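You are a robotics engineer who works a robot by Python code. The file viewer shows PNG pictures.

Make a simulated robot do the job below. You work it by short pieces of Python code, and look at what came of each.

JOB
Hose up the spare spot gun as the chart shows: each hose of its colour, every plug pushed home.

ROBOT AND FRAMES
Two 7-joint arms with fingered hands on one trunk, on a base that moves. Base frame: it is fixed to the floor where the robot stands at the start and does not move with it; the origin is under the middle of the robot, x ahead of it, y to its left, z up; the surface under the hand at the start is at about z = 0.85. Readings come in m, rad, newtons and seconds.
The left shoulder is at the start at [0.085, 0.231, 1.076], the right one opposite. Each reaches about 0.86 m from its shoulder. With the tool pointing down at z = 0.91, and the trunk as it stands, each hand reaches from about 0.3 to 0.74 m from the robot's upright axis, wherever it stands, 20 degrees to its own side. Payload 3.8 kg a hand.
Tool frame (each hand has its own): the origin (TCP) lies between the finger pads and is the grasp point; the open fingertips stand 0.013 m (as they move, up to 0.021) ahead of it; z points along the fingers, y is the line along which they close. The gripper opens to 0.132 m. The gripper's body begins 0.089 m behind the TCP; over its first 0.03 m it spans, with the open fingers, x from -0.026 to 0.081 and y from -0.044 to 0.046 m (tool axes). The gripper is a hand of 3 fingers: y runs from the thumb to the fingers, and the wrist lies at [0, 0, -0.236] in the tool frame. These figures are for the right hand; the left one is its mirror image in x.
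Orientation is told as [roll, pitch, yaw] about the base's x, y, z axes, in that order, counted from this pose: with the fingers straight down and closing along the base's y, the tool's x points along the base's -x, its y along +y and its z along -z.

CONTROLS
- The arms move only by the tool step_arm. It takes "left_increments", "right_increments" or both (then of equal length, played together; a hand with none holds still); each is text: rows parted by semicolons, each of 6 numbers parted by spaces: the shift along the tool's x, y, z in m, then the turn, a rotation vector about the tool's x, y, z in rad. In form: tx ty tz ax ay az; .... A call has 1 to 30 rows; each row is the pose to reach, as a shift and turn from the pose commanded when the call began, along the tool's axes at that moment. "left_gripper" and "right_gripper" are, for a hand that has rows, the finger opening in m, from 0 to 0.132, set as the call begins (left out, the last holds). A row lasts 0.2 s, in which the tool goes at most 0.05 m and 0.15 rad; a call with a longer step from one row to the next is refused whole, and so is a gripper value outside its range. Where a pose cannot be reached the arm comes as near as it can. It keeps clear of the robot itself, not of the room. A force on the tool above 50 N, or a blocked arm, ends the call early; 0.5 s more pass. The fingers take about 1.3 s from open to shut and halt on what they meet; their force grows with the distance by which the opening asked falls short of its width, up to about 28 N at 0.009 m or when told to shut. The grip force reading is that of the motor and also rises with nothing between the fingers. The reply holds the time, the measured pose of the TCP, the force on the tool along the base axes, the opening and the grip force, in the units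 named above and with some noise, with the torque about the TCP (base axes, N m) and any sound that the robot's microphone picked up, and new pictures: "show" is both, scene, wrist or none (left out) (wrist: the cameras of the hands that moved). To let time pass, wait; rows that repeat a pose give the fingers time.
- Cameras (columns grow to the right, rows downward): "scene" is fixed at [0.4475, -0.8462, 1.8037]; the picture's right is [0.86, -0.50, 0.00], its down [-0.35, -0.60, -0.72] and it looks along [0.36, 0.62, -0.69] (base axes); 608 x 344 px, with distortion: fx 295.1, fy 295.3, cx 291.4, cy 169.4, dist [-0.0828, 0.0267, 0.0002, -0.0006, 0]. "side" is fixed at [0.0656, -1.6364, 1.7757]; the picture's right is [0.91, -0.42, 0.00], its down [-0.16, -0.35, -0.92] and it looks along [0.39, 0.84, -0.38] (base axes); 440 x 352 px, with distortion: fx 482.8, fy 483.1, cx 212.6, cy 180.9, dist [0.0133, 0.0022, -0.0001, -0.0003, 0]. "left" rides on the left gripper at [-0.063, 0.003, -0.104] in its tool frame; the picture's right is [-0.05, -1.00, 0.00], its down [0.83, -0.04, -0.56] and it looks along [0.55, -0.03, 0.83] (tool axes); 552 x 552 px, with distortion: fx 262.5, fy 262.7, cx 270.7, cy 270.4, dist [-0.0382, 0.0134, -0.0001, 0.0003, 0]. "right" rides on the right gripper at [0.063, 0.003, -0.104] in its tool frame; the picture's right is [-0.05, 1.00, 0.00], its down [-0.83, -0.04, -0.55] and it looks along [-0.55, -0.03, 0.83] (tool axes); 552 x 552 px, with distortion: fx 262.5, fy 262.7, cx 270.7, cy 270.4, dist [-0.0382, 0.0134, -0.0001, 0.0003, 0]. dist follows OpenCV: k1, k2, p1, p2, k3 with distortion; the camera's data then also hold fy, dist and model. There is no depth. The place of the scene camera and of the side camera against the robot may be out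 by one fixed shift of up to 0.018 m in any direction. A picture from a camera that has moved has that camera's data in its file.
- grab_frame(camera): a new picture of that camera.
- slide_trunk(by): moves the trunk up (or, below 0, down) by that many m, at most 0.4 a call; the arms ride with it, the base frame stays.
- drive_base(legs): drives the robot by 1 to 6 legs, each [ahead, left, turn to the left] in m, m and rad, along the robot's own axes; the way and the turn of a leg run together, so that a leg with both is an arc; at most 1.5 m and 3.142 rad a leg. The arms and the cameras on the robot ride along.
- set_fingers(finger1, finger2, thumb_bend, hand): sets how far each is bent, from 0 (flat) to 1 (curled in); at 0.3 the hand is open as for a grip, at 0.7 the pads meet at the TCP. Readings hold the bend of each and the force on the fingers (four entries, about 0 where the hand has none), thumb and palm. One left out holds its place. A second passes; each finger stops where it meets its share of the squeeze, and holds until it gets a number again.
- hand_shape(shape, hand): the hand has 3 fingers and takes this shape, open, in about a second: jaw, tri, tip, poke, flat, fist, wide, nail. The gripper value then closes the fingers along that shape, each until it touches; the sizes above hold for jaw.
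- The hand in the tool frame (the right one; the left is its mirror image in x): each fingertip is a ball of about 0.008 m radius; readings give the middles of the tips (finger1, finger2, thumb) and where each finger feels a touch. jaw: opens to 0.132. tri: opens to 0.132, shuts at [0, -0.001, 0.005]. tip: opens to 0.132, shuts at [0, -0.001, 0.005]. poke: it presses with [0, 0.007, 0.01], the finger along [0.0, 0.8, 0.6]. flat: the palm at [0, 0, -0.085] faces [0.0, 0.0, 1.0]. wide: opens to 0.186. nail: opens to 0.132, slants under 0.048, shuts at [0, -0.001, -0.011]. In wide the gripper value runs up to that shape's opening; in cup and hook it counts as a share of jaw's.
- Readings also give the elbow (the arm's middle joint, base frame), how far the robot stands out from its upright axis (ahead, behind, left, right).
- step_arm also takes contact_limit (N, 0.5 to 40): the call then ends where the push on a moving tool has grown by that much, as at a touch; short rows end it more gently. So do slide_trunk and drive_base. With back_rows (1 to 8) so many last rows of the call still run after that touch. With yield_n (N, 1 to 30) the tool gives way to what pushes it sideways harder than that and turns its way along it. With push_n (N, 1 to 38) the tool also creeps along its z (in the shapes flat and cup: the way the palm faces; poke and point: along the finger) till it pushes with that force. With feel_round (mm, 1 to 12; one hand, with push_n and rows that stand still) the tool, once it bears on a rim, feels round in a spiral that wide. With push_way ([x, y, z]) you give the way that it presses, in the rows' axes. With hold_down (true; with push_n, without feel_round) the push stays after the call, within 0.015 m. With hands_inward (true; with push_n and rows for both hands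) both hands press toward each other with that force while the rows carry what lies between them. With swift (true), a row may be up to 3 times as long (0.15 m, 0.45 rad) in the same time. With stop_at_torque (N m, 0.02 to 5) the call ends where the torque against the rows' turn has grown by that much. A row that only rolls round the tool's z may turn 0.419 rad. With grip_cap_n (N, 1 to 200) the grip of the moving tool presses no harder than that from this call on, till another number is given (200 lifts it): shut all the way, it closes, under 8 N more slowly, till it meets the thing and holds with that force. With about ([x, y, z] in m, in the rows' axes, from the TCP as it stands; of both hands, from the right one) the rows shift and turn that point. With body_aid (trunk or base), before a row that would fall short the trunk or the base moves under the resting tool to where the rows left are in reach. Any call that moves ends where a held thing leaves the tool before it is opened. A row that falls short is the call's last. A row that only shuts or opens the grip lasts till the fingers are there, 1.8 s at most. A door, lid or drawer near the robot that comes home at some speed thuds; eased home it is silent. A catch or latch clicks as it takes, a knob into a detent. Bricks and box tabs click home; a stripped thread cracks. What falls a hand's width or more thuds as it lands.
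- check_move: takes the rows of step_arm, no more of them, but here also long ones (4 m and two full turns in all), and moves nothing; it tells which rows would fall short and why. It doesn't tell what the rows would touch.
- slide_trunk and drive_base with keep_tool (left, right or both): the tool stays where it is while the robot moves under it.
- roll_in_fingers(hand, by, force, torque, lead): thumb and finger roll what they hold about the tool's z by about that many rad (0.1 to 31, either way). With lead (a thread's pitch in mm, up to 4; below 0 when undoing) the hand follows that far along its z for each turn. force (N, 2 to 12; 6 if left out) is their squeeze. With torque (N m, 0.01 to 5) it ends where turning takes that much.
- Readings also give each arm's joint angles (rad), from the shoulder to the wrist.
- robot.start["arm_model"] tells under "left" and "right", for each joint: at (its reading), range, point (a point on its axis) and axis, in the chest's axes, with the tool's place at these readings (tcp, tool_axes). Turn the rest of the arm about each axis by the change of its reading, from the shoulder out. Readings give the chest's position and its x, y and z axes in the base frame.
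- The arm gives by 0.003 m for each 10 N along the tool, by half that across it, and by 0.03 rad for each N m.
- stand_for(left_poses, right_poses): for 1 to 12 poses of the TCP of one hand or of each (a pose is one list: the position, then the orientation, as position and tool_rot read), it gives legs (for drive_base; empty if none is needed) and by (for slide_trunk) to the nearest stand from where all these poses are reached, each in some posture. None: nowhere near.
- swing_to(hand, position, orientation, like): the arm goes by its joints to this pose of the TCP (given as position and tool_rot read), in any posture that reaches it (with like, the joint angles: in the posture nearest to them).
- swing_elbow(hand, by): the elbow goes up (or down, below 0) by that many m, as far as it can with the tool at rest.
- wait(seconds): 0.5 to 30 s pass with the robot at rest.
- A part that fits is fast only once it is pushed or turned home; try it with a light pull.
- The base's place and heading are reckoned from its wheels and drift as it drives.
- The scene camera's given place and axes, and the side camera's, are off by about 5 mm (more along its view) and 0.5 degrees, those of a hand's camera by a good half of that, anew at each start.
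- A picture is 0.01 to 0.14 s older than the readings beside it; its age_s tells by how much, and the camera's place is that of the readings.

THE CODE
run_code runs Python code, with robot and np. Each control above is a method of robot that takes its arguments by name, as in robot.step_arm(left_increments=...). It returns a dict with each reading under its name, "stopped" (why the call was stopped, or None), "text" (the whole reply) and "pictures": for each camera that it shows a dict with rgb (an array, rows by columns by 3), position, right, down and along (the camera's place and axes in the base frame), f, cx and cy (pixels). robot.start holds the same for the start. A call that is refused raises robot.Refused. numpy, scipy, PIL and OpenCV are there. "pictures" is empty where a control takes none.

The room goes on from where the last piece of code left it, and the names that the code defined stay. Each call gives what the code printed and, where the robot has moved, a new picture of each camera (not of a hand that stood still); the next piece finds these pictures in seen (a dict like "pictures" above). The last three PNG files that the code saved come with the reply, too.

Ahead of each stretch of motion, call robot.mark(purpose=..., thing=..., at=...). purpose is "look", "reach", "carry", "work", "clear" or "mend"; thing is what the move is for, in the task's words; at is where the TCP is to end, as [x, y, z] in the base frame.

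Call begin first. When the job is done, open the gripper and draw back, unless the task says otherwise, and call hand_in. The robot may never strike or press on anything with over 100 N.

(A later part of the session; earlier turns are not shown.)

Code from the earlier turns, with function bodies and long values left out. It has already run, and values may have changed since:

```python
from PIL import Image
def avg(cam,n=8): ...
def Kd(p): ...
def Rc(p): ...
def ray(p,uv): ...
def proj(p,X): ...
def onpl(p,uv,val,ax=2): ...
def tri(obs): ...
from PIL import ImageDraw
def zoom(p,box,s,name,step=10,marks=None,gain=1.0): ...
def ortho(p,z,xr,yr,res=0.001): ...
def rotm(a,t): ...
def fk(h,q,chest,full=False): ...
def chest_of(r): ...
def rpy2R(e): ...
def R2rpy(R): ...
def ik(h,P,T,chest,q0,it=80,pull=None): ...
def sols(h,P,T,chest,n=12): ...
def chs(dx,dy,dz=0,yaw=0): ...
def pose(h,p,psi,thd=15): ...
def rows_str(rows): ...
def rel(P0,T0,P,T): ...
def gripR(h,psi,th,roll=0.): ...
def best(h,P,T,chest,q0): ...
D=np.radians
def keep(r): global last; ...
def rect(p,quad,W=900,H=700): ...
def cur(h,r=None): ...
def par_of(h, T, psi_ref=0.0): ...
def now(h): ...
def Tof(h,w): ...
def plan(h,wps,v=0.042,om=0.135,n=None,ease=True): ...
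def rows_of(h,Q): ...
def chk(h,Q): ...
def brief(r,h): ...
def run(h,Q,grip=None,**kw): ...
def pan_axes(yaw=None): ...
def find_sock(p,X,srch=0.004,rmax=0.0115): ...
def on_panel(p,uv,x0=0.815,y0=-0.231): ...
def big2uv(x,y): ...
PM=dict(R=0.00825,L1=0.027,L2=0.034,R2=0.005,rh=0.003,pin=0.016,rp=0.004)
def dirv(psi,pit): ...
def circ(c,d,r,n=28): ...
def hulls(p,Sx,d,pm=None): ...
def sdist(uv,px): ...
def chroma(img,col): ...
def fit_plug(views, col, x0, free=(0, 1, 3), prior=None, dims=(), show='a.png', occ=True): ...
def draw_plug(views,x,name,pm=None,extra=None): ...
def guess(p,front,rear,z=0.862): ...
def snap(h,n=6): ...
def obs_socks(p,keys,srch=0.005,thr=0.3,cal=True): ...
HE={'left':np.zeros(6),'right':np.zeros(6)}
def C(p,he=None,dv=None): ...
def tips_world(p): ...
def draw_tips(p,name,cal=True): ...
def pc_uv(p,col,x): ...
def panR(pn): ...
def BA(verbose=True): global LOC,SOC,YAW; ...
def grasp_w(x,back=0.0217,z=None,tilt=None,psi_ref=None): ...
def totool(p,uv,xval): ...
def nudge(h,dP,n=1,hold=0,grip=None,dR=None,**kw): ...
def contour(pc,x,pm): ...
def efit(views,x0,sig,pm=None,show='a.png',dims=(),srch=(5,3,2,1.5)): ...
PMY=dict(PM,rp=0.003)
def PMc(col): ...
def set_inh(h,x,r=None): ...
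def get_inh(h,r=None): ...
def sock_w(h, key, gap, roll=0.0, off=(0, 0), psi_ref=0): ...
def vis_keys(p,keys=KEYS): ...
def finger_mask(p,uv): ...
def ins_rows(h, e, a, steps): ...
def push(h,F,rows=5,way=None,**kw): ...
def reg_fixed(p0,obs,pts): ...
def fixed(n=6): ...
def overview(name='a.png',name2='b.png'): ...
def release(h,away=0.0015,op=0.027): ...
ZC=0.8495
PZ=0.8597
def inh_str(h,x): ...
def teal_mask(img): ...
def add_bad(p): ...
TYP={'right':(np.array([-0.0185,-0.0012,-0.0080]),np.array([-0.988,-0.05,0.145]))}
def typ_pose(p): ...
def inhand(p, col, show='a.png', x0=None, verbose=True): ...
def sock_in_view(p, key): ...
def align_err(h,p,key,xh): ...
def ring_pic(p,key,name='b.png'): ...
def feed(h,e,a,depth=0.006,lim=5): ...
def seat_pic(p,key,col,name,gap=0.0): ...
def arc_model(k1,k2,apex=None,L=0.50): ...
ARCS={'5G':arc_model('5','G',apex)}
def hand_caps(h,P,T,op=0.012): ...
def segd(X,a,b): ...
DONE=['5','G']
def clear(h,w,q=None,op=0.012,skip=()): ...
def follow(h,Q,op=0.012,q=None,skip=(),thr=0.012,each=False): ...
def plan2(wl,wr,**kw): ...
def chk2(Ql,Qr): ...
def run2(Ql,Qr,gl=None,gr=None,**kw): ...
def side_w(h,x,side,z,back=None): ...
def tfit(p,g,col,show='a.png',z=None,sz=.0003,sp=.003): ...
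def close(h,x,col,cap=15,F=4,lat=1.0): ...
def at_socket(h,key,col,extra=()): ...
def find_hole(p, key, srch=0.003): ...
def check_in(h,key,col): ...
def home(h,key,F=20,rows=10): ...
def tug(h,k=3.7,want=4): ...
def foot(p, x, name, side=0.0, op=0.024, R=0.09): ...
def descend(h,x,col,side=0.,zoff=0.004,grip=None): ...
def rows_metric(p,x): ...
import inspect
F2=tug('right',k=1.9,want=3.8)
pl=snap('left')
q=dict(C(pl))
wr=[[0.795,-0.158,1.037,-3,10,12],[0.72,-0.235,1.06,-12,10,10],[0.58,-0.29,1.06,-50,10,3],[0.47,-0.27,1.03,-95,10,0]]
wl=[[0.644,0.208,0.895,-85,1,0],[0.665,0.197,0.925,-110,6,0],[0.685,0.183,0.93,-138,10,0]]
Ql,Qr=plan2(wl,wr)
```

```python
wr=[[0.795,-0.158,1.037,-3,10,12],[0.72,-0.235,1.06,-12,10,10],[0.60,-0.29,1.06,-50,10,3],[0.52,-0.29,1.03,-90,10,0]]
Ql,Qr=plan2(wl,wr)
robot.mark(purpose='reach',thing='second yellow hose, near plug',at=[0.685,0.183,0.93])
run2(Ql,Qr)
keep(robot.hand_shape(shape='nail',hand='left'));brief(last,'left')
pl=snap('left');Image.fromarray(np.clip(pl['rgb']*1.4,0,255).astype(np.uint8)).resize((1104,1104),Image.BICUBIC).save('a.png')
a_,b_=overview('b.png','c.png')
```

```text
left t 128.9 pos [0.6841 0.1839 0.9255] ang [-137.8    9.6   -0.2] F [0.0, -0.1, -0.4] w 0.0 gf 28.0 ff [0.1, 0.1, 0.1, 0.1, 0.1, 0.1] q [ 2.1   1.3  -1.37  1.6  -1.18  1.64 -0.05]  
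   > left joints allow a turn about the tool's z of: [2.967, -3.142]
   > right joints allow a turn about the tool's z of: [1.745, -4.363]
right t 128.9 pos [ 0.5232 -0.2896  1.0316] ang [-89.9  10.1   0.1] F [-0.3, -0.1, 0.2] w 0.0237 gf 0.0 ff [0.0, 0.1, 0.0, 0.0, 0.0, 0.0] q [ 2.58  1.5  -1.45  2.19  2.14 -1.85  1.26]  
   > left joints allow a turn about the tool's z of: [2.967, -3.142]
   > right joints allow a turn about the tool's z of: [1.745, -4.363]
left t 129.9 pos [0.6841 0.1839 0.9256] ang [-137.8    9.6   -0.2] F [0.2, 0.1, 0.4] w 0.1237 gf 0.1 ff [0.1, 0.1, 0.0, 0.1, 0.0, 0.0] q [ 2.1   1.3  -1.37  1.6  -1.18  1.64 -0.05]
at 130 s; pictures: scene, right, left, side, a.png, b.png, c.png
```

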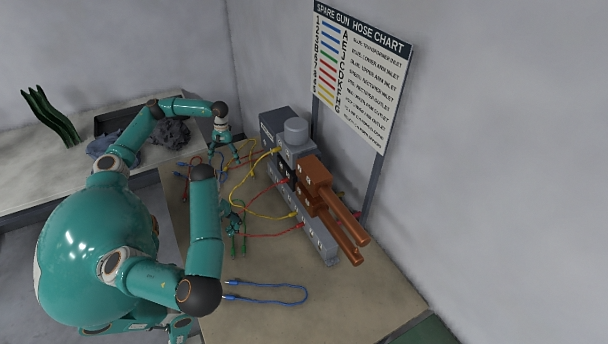

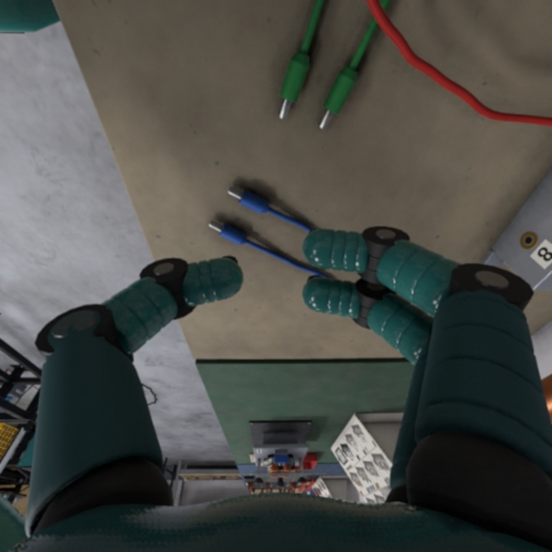

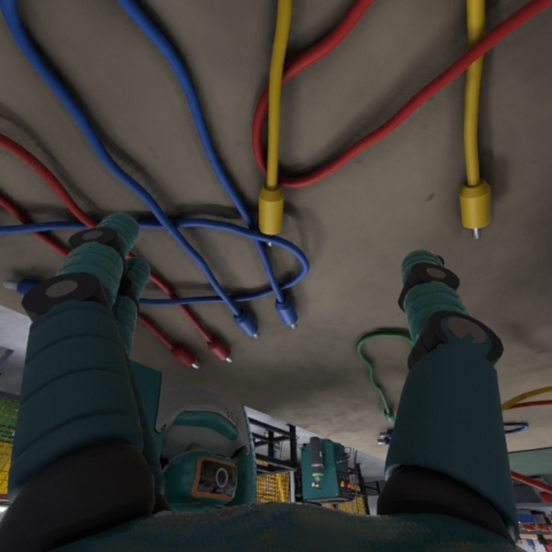

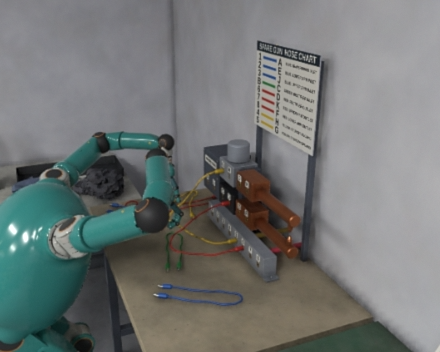

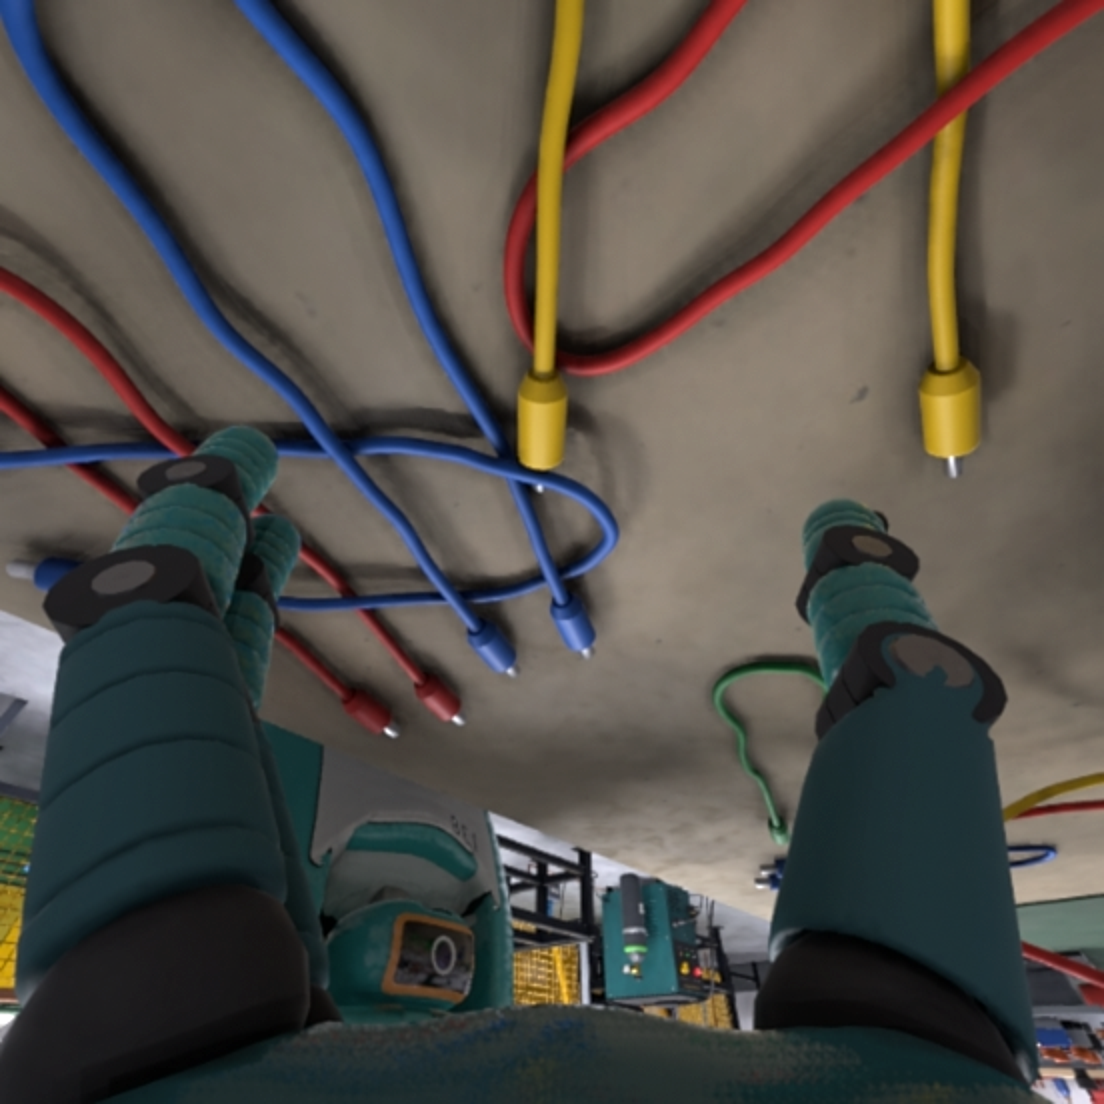

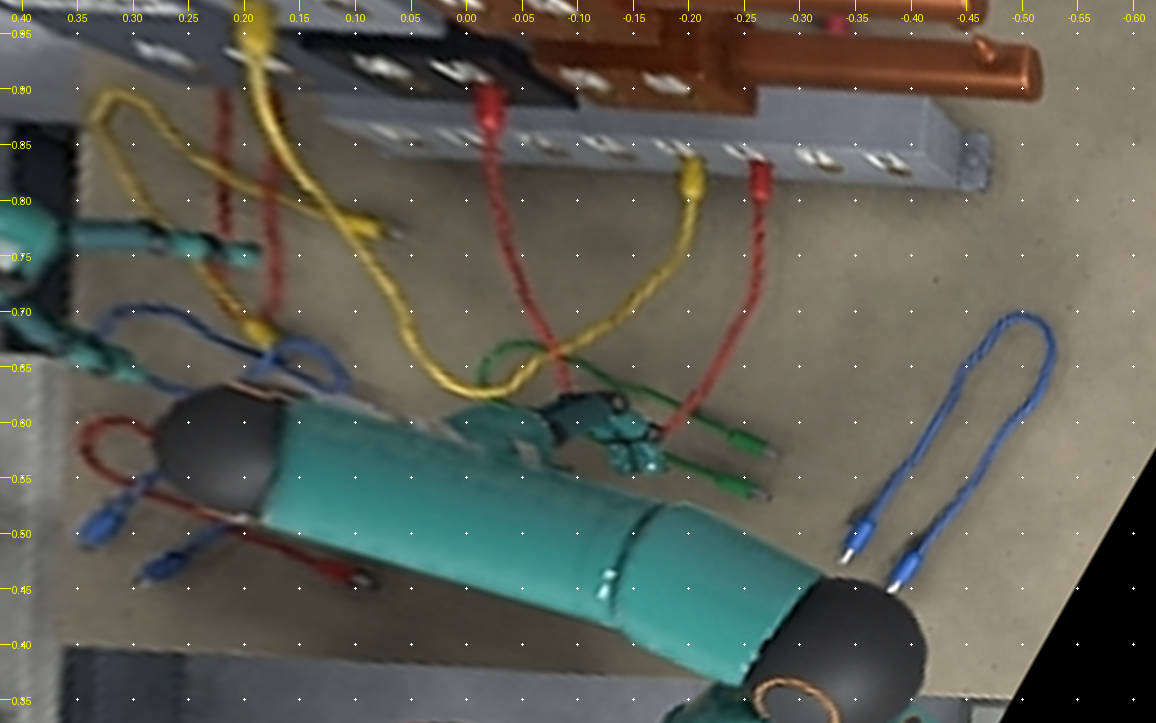

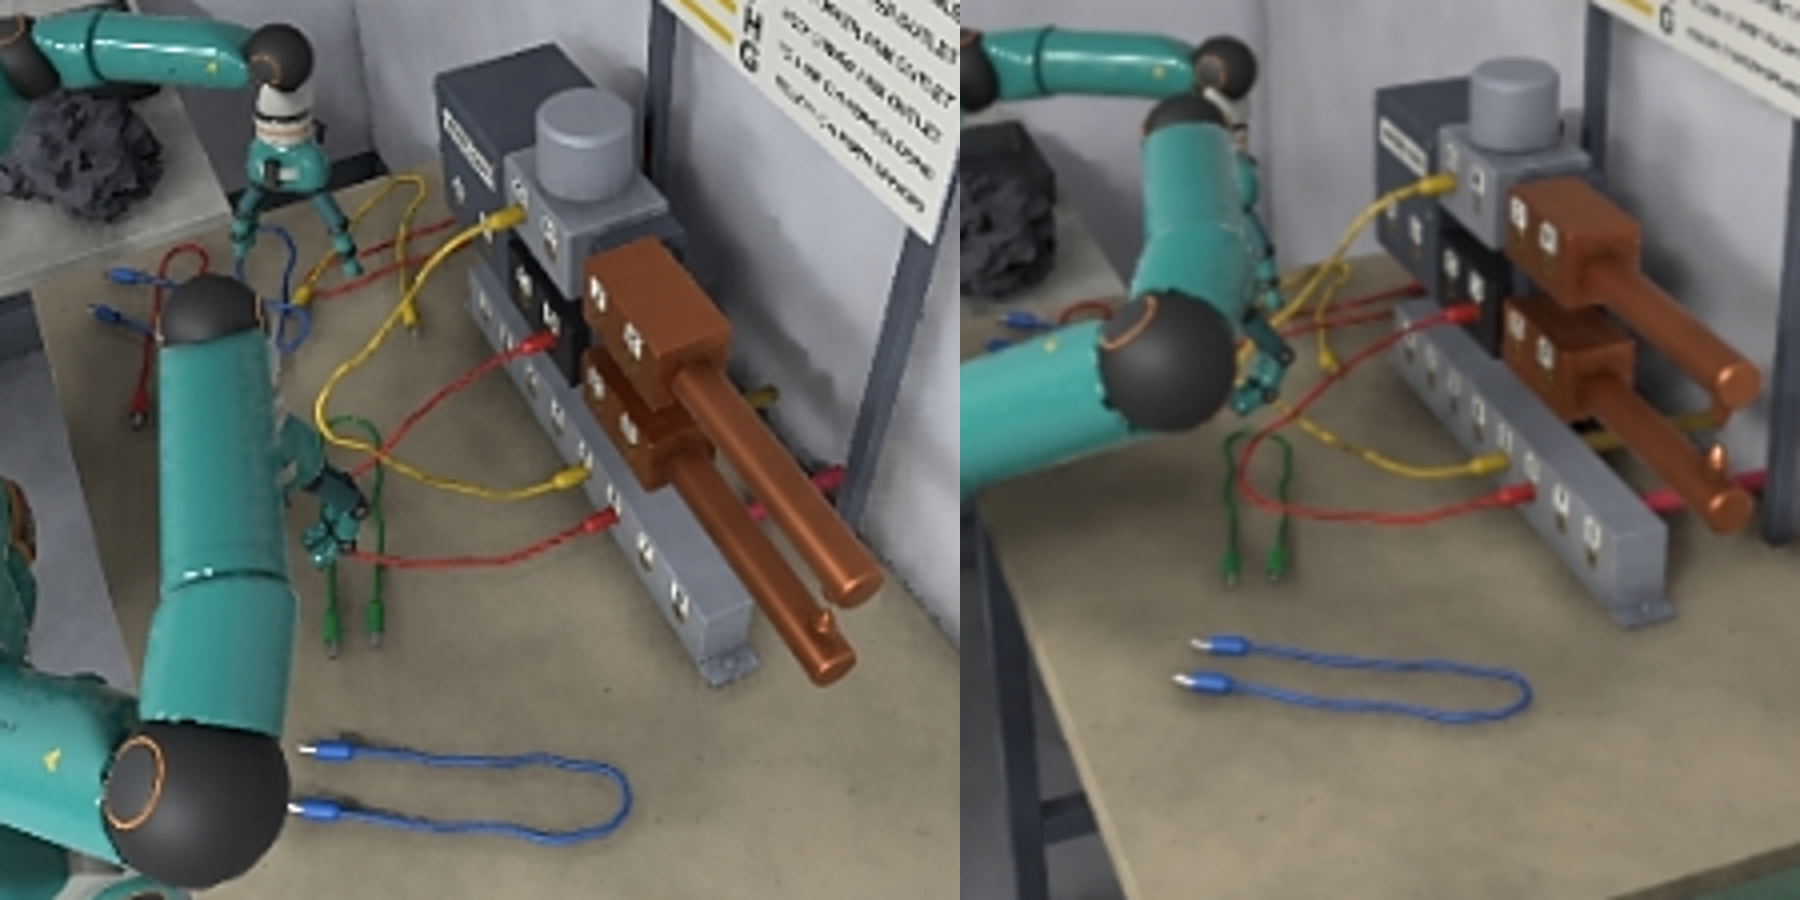

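```python
pc=C(pl)
g=guess(pc,(270.5,228),(272,192),0.862);xn=tfit(pl,g,'yellow',show='a.png',sz=0.001,sp=0.05);print(xn,np.degrees(xn[3:]),efit.rms,efit.n)
g=guess(pc,(476,222),(475,188),0.862);xf=tfit(pl,g,'yellow',show=None);print(xf,np.degrees(xf[3:]),efit.rms,efit.n)
foot(pl,xn,'b.png')
q=dict(pc);q['rgb']=np.clip(pl['rgb']*1.5,0,255).astype(np.uint8)
ortho(q,0.856,(0.42,0.9),(-0.1,0.38),0.0005).save('c.png')
```

```text
[ 0.6654  0.1669  0.8599 -2.3981 -0.011 ] [-137.4008   -0.6289] 0.21824345601921186 [65]
[ 0.7729  0.0712  0.8597 -1.8522  0.0005] [-106.1261    0.0274] 0.28780838752101584 [63]
at 130 s; pictures: a.png, b.png, c.png
```

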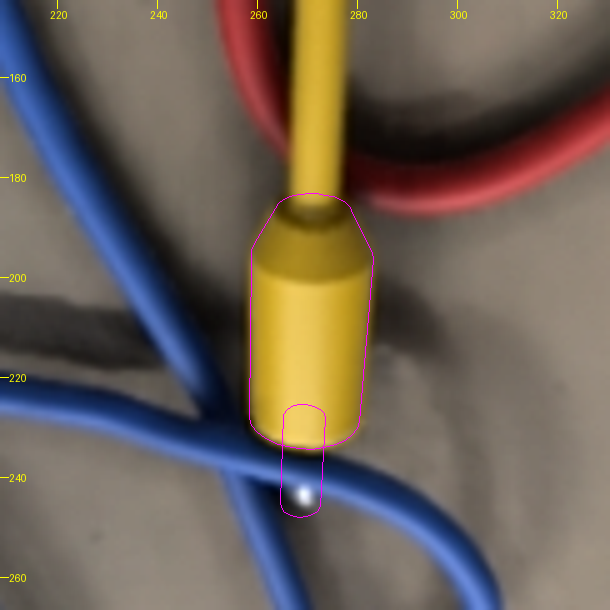

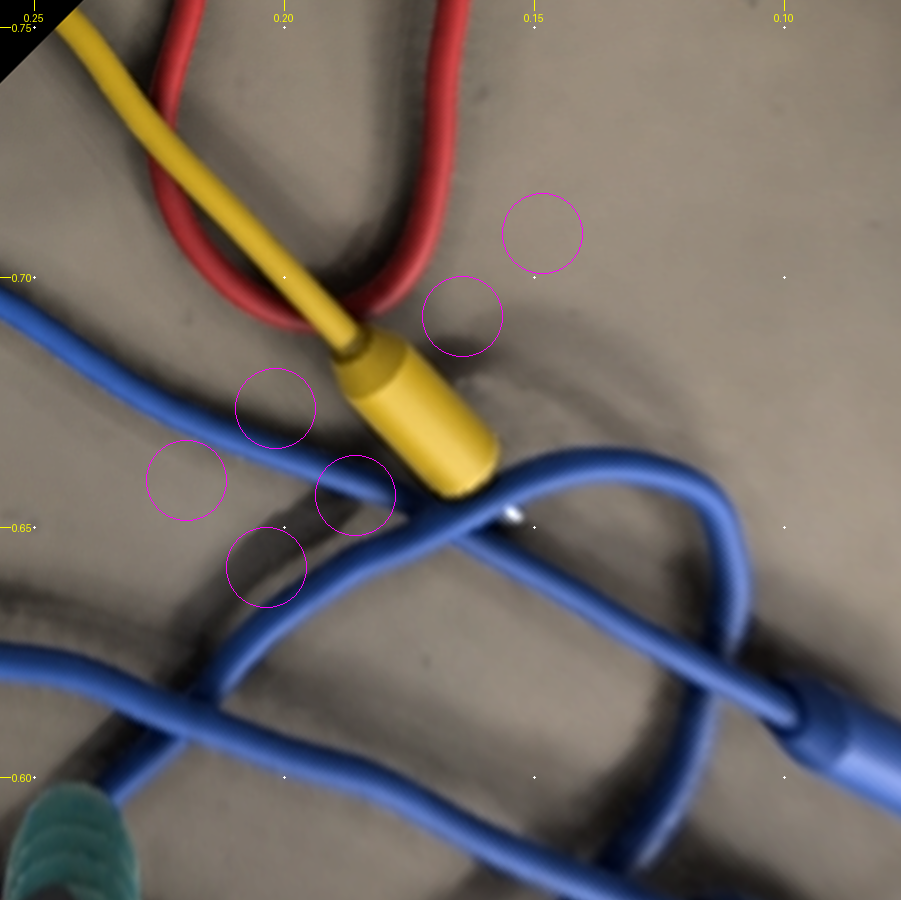

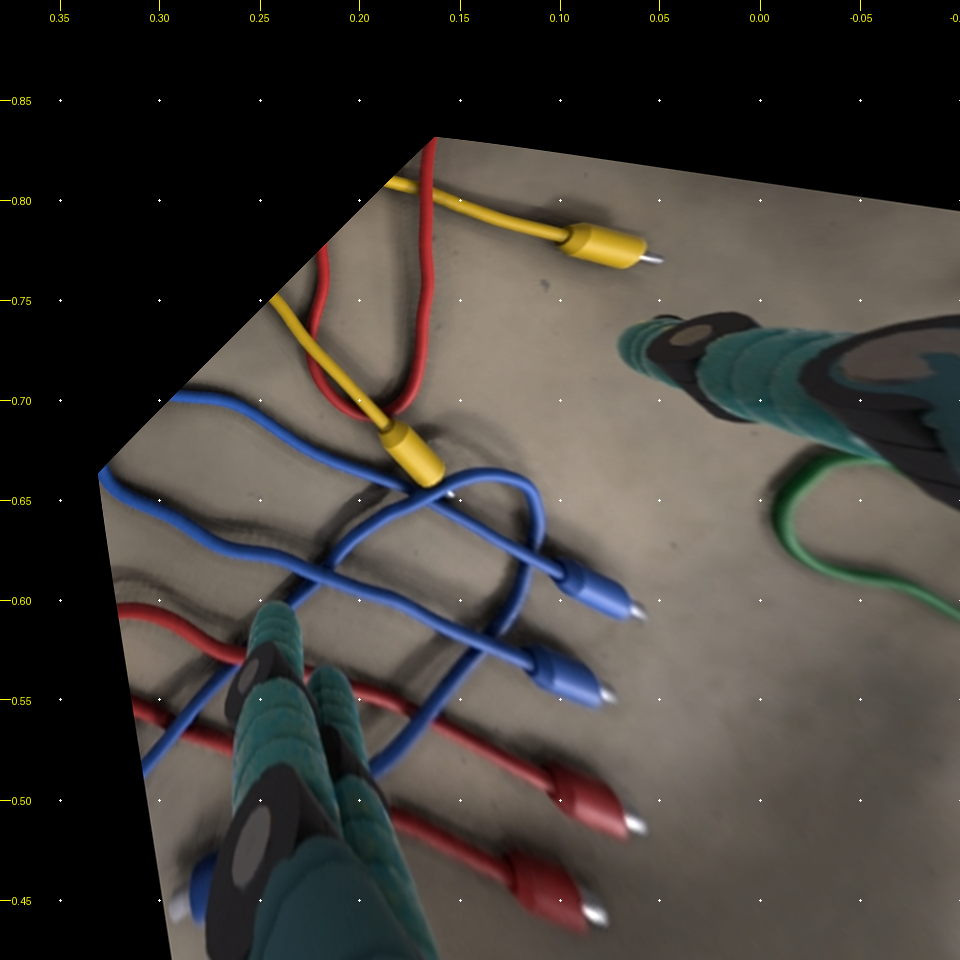

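```python
w=side_w('left',xn,0.0,0.880);print(w)
robot.mark(purpose='reach',thing='second yellow hose, near plug',at=list(map(float,w[:3])))
run('left',plan('left',[w],v=0.008),grip=0.022)
pl=snap('left');xn=tfit(pl,xn,'yellow',show='a.png',sz=0.001,sp=0.03);print(inh_str('left',xn),xn,efit.rms,efit.n)
Image.fromarray(np.clip(pl['rgb']*1.4,0,255).astype(np.uint8)).resize((1104,1104),Image.BICUBIC).save('b.png');print(last['left_fingertips'])
```

```text
[   0.6772    0.1777    0.88   -137.4008   10.        0.    ]
left t 131.9 pos [0.6788 0.176  0.8794] ang [-137.3   10.1   -0.1] F [-1.0, -0.2, -0.7] w 0.0264 gf 0.1 ff [0.1, 0.1, 0.0, 0.0, 0.1, 0.1] q [ 2.05  1.3  -1.41  1.66 -1.2   1.53 -0.02]  
   > left joints allow a turn about the tool's z of: [2.967, -3.142]
ahead 0.0157 side -0.0009 up -0.0195 yaw 0.4 pitch -1.6 [ 0.6667  0.166   0.8599 -2.3902 -0.0275] 0.21880301123262183 [64]
[[-0.0124, 0.0197, -0.0104], [0.0113, 0.0198, -0.0108], [0.0004, -0.0277, -0.0119]]
at 132 s; pictures: scene, left, side, a.png, b.png
```

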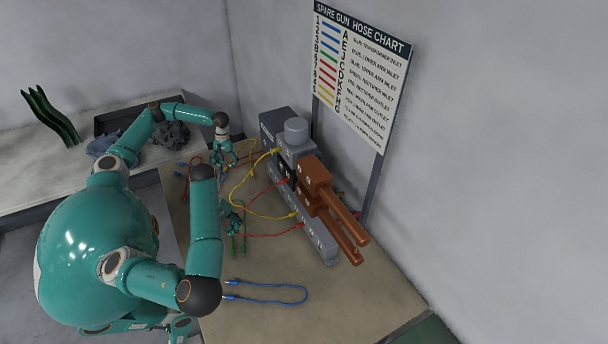

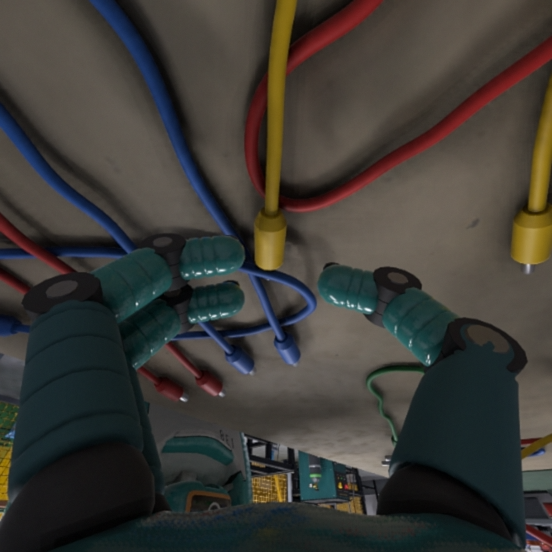

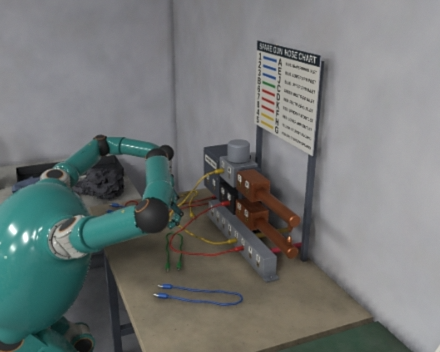

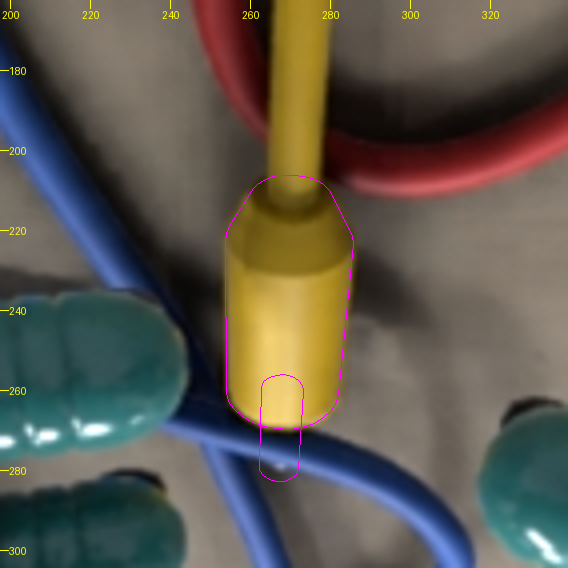

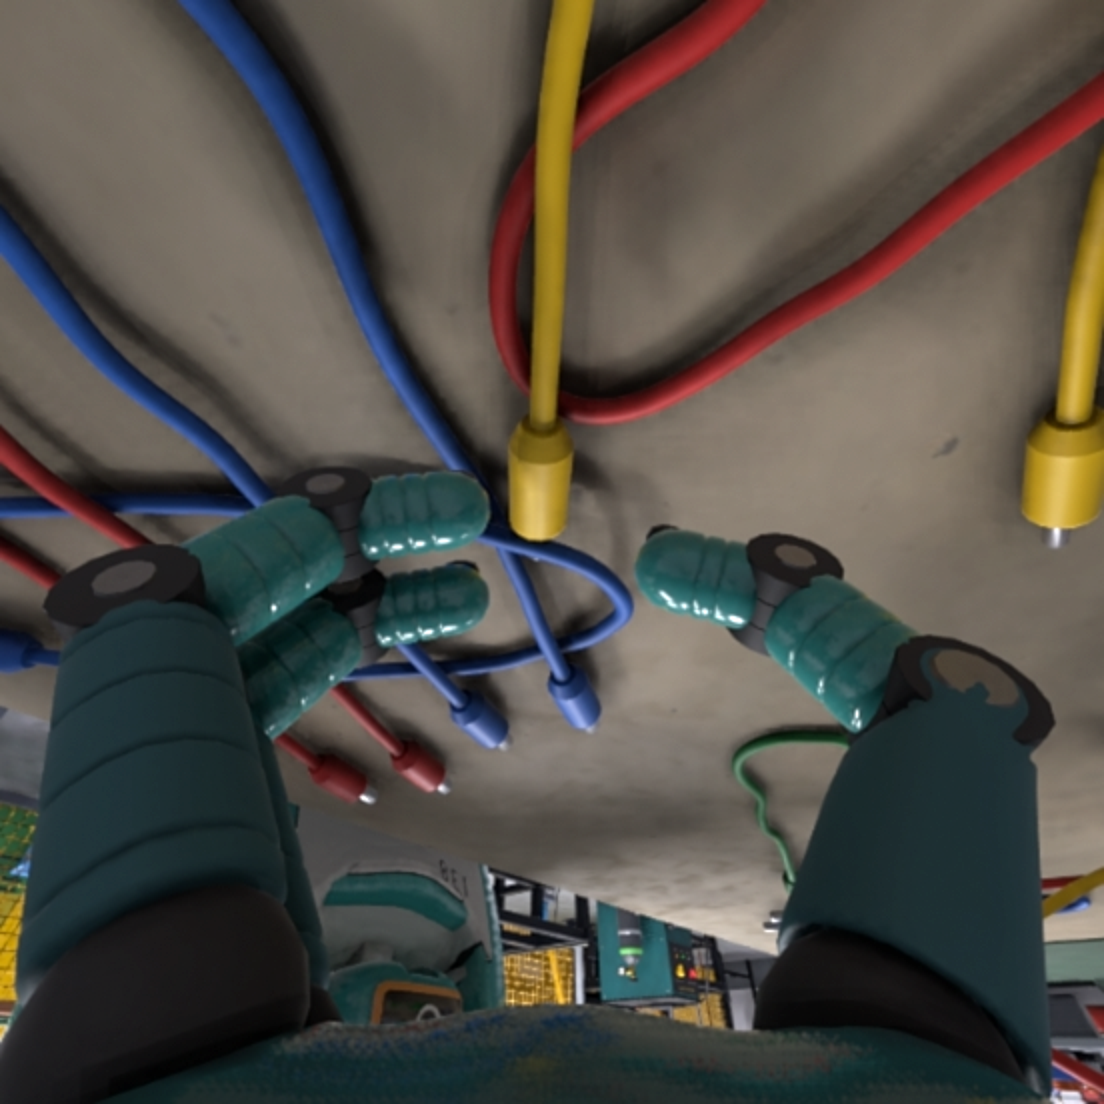

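```python
w=side_w('left',xn,0.0,ZC+0.0058)
robot.mark(purpose='reach',thing='second yellow hose, near plug',at=list(map(float,w[:3])))
run('left',plan('left',[w],v=0.008),contact_limit=4)
r=nudge('left',[0,0,0],n=2,grip=0.0,grip_cap_n=4);print(r.get('left_touch'),r['left_fingertips'])
pl=snap('left');zoom(pl,(170,170,370,370),5,'a.png',gain=1.4)
```

```text
left t 133.4 pos [0.6788 0.1772 0.8562] ang [-137.3   10.1   -0.1] F [-0.8, -1.3, 0.0] w 0.0206 gf 0.1 ff [0.0, 0.1, 0.1, 0.0, 0.0, 0.1] q [ 2.    1.3  -1.42  1.67 -1.23  1.49 -0.03]  
   > left joints allow a turn about the tool's z of: [2.967, -3.142]
left t 134.7 pos [0.6781 0.1787 0.8561] ang [-137.3   10.    -0.1] F [0.4, 0.5, 1.5] w 0.0082 gf 4.3 ff [2.1, 2.2, 0.1, 0.0, 4.2, 0.0] q [ 2.    1.3  -1.42  1.67 -1.23  1.49 -0.03]  
   > left joints allow a turn about the tool's z of: [2.967, -3.142]
[[-0.0077, 0.0069, -0.0039], [0.0071, 0.0069, -0.0015], [0.0018, -0.0083, -0.0036]] [[-0.0119, 0.0127, -0.0098], [0.0114, 0.0121, -0.0104], [0.0001, -0.0137, -0.0114]]
at 135 s; pictures: scene, left, side, a.png
```

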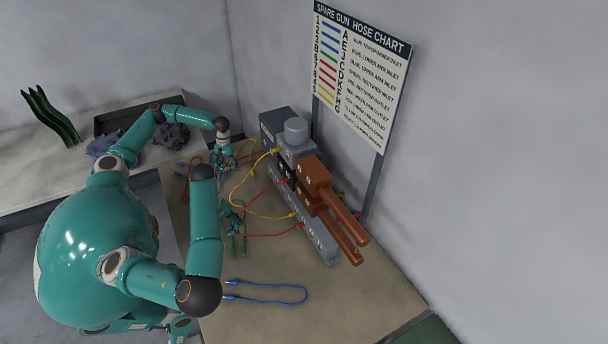

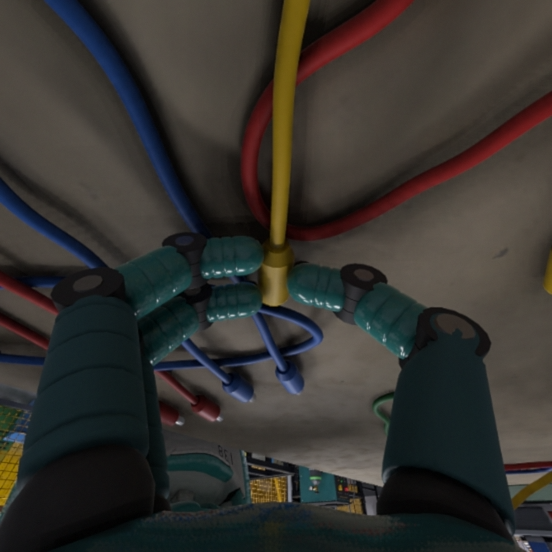

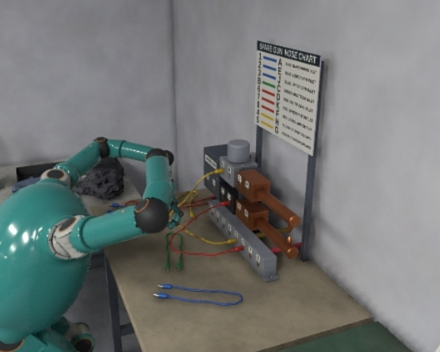

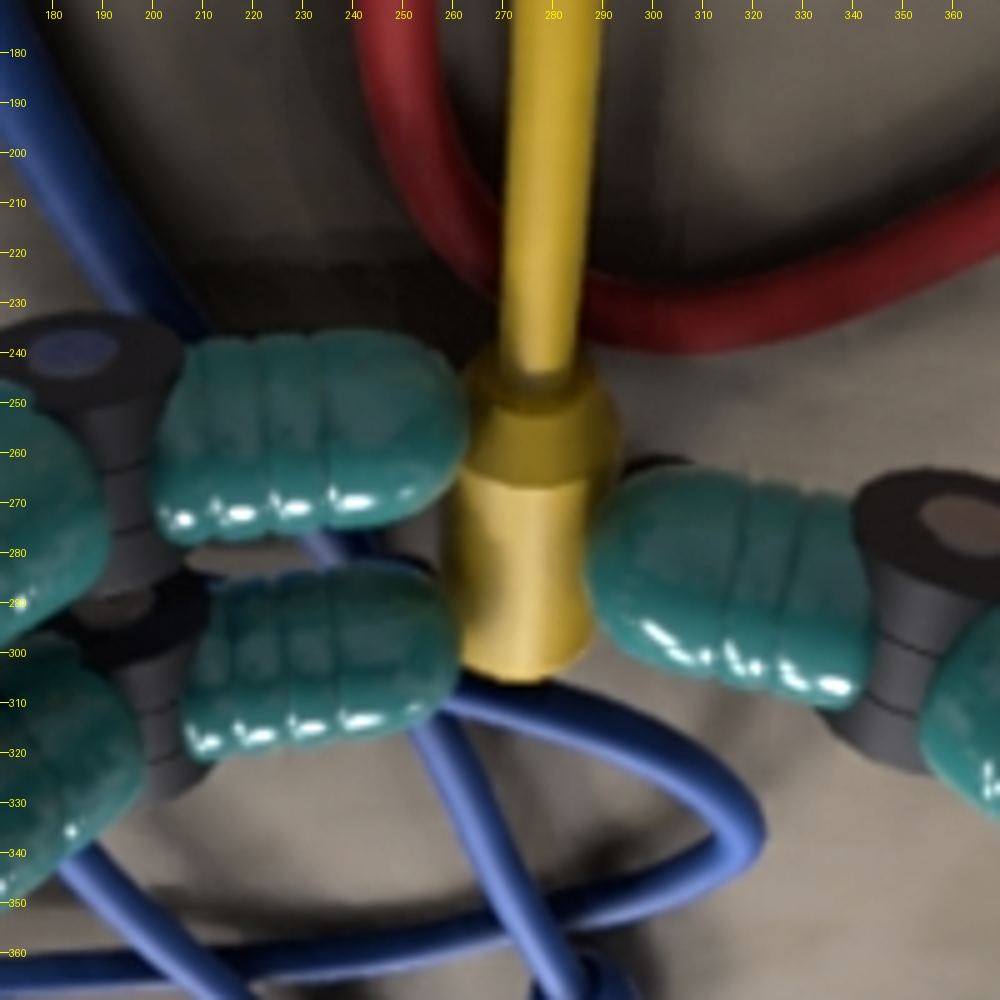

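```python
w0=now('left');w0[2]=ZC+0.0055
wps=[w0+np.r_[0.011,-0.011,0,0,0,0],w0+np.r_[0.024,-0.035,0,1,0,0],w0+np.r_[0.046,-0.064,0,4,0,0]]
robot.mark(purpose='carry',thing='second yellow hose, near plug, out of the tangle',at=list(map(float,wps[-1][:3])))
run('left',plan('left',wps,v=0.014))
pl=snap('left');Image.fromarray(np.clip(pl['rgb']*1.4,0,255).astype(np.uint8)).resize((1104,1104),Image.BICUBIC).save('b.png')
x=get_inh('left') if False else None
P_,T_=cur('left');ps=D(now('left')[3]);g=np.r_[P_[:2]+0.016*dirv(ps,0)[:2],PZ,ps,0];add_bad(pl)
xn=efit([pl],g,[.004,.003,.0005,.1,.02],PMY,show='a.png');print(inh_str('left',xn),efit.rms,efit.n)
foot(pl,xn,'c.png')
```

```text
left t 136.5 pos [0.7236 0.1132 0.8576] ang [-132.9   10.3   -0.1] F [0.2, 0.8, 0.9] w 0.0081 gf 4.0 ff [2.0, 2.7, 0.0, 0.1, 4.1, 0.0] q [ 2.04  1.07 -1.42  1.45 -1.24  1.5   0.07]  
   > left joints allow a turn about the tool's z of: [2.967, -2.967]
ahead 0.0187 side 0.0011 up 0.0020 yaw -1.1 pitch -0.4 0.524183915247121 [38]
at 137 s; pictures: scene, left, side, b.png, a.png, c.png
```

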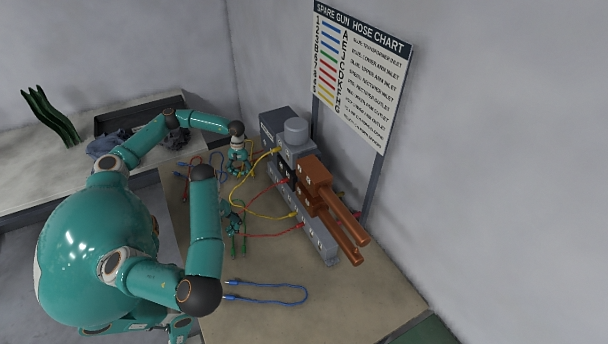

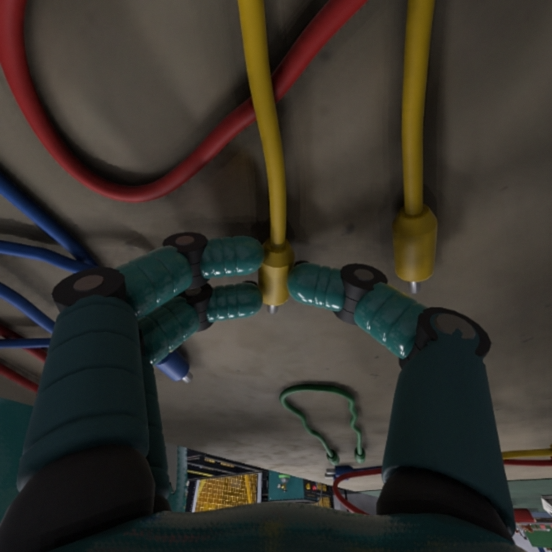

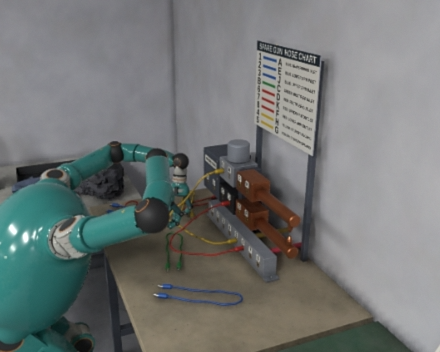

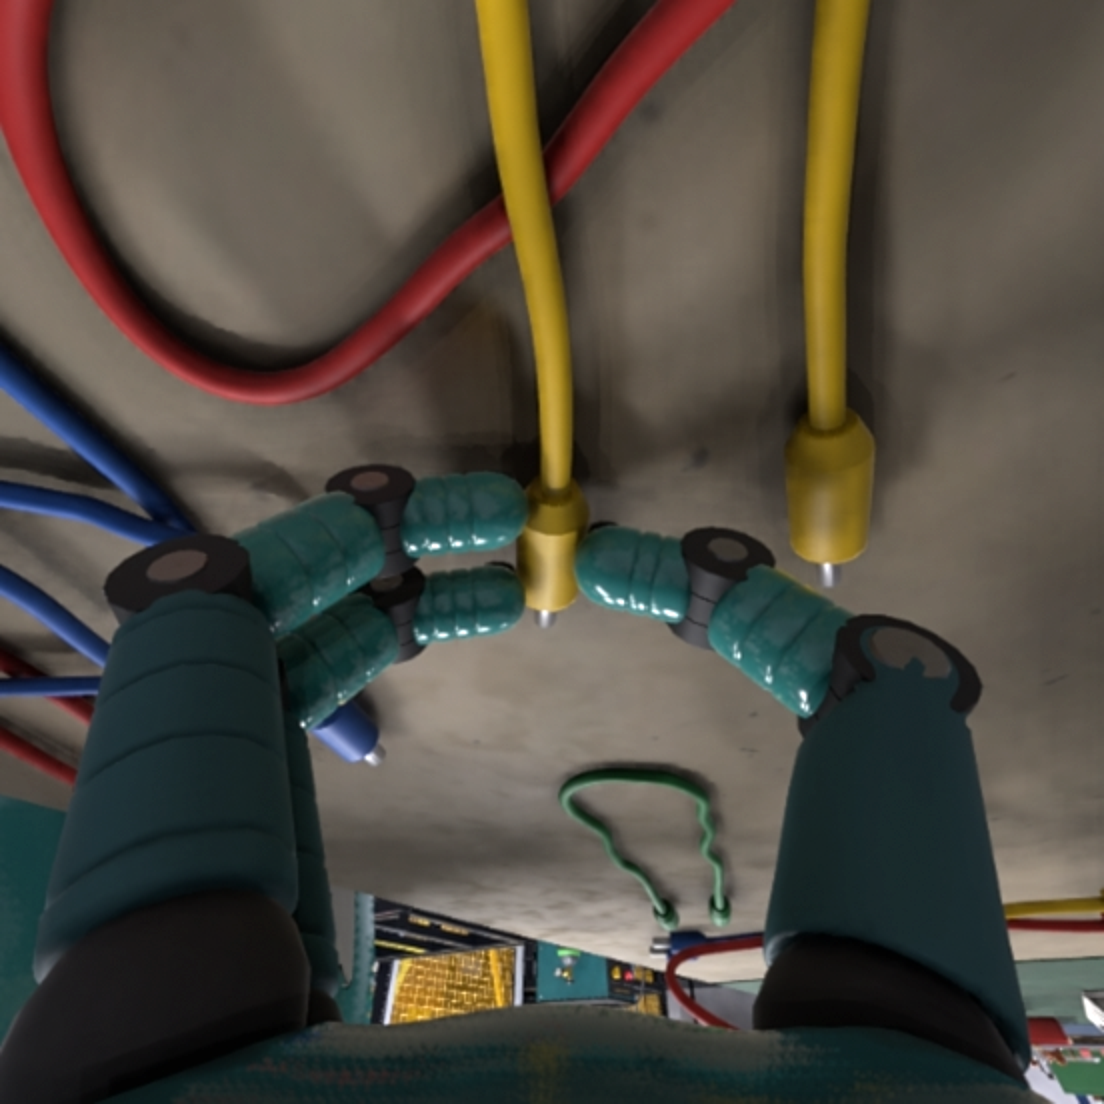

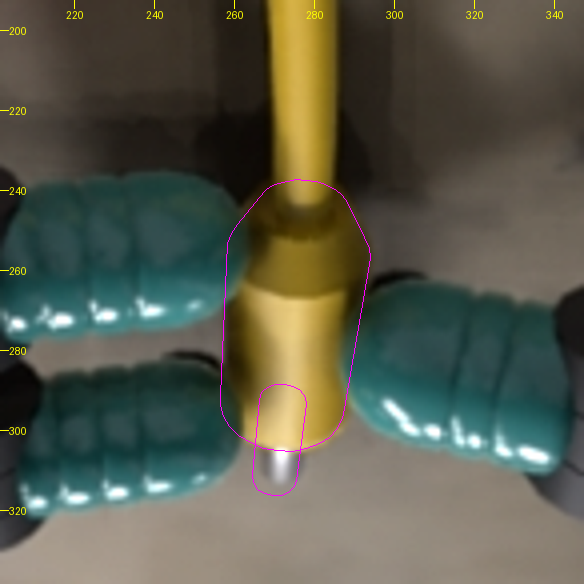

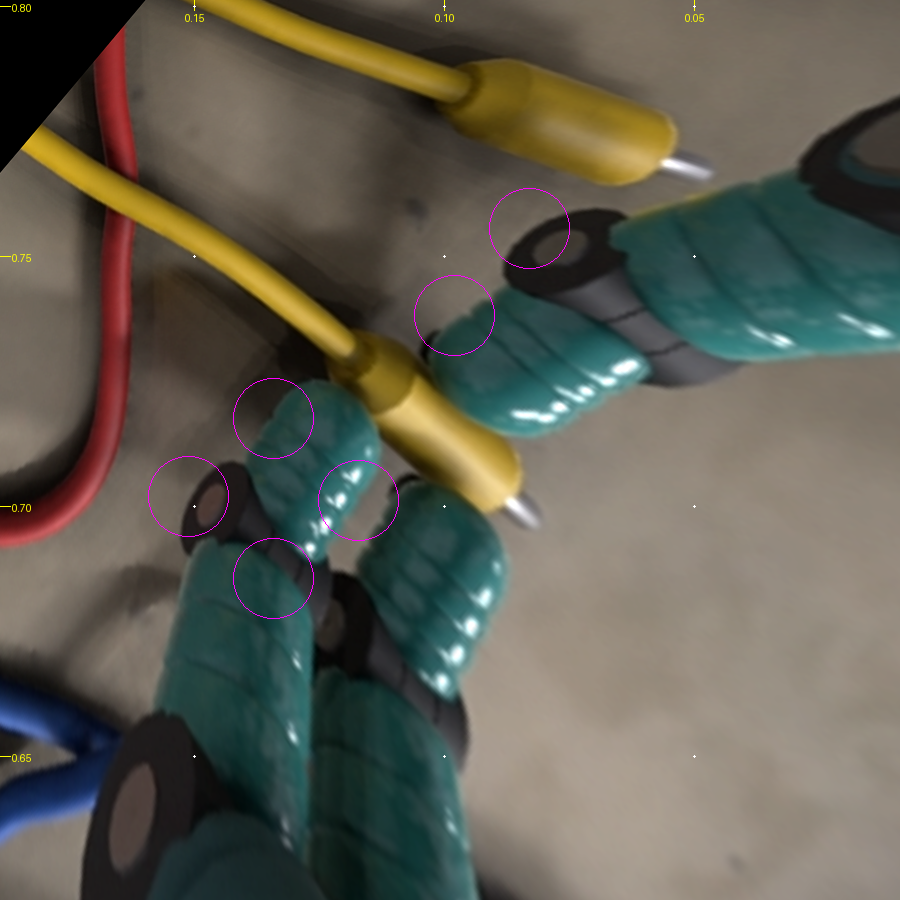

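```python
robot.mark(purpose='reach',thing='second yellow hose, near plug',at=[0.724,0.113,0.85])
nudge('left',[0,0,-0.003],n=3,grip=0.023)
pl=snap('left');xn=tfit(pl,xn,'yellow');print(inh_str('left',xn),efit.rms,efit.n,last['left_fingertips'])
```

```text
left t 137.6 pos [0.7227 0.1135 0.8524] ang [-133.    10.3   -0.2] F [0.5, -1.1, 0.2] w 0.0208 gf 0.2 ff [0.0, 0.1, 0.1, 0.0, 0.0, 0.0] q [ 2.03  1.06 -1.42  1.44 -1.25  1.5   0.06]  
   > left joints allow a turn about the tool's z of: [2.967, -2.967]
ahead 0.0203 side 0.0041 up 0.0073 yaw 10.2 pitch -0.1 0.4170787270390964 [61] [[-0.0122, 0.0209, -0.01], [0.0121, 0.0193, -0.0101], [0.0007, -0.0211, -0.0119]]
at 138 s; pictures: scene, left, side, a.png
```

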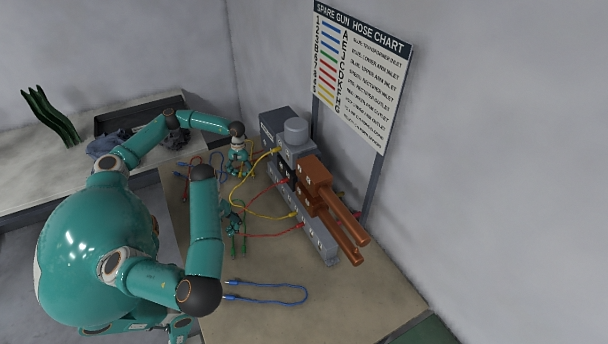

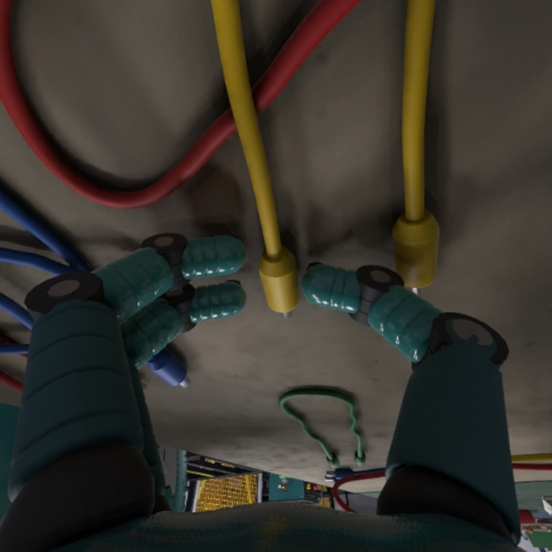

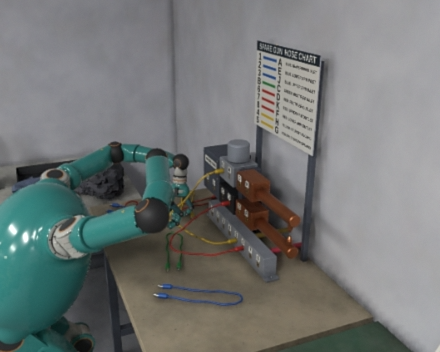

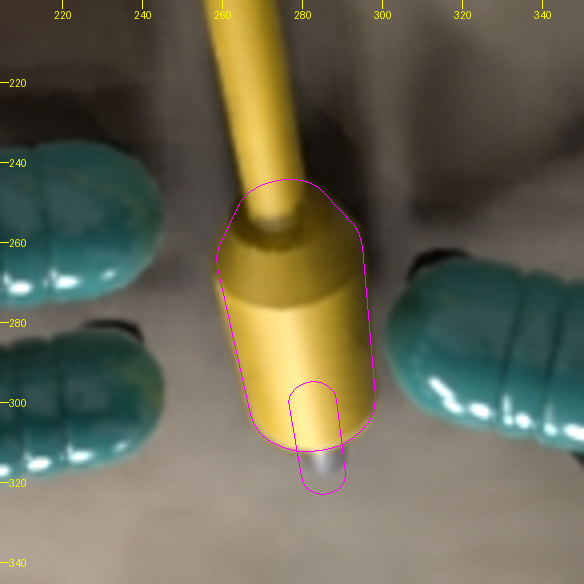

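```python
pr=snap('right');ims=[]
for p_ in (pl,pr):
    h=p_['hand'];P_,T_=cur(h,p_['r']);pc=C(p_);im=zoom(p_,(190,220,350,340),6,None,gain=1.5);d_=ImageDraw.Draw(im)
    for t in np.array(p_['r'][h+'_fingertips']):
        X=P_+T_@t;uv=proj(pc,X)[0];rr=.008*262.5/((X-pc['position'])@pc['along'])*6;c_=(uv-[190,220]+.5)*6
        d_.ellipse([c_[0]-rr,c_[1]-rr,c_[0]+rr,c_[1]+rr],outline=(255,0,255));print(h,uv.round(1))
    ims.append(np.array(im))
Image.fromarray(np.vstack(ims)).save('a.png');print(HE,TYP,PM,PMY)
```

```text
left [219.3 245.4]
left [225.9 292.5]
left [317.6 278.1]
right [326.8 241.9]
right [323.3 292.8]
right [223.9 273.7]
{'left': array([ 0.0003, -0.002 , -0.0004,  0.0016, -0.0027, -0.0002]), 'right': array([-0.0003,  0.0001,  0.0016,  0.0023, -0.0003, -0.0006])} {'right': (array([-0.0185, -0.0012, -0.008 ]), array([-0.988, -0.05 ,  0.145])), 'left': (array([ 0.0185, -0.0012, -0.008 ]), array([ 0.988, -0.05 ,  0.145]))} {'R': 0.0079, 'L1': 0.0252, 'L2': 0.0313, 'R2': 0.0048, 'rh': 0.003, 'pin': 0.016, 'rp': 0.004} {'R': 0.0079, 'L1': 0.0252, 'L2': 0.0313, 'R2': 0.0048, 'rh': 0.003, 'pin': 0.016, 'rp': 0.003}
at 138 s; pictures: a.png
```

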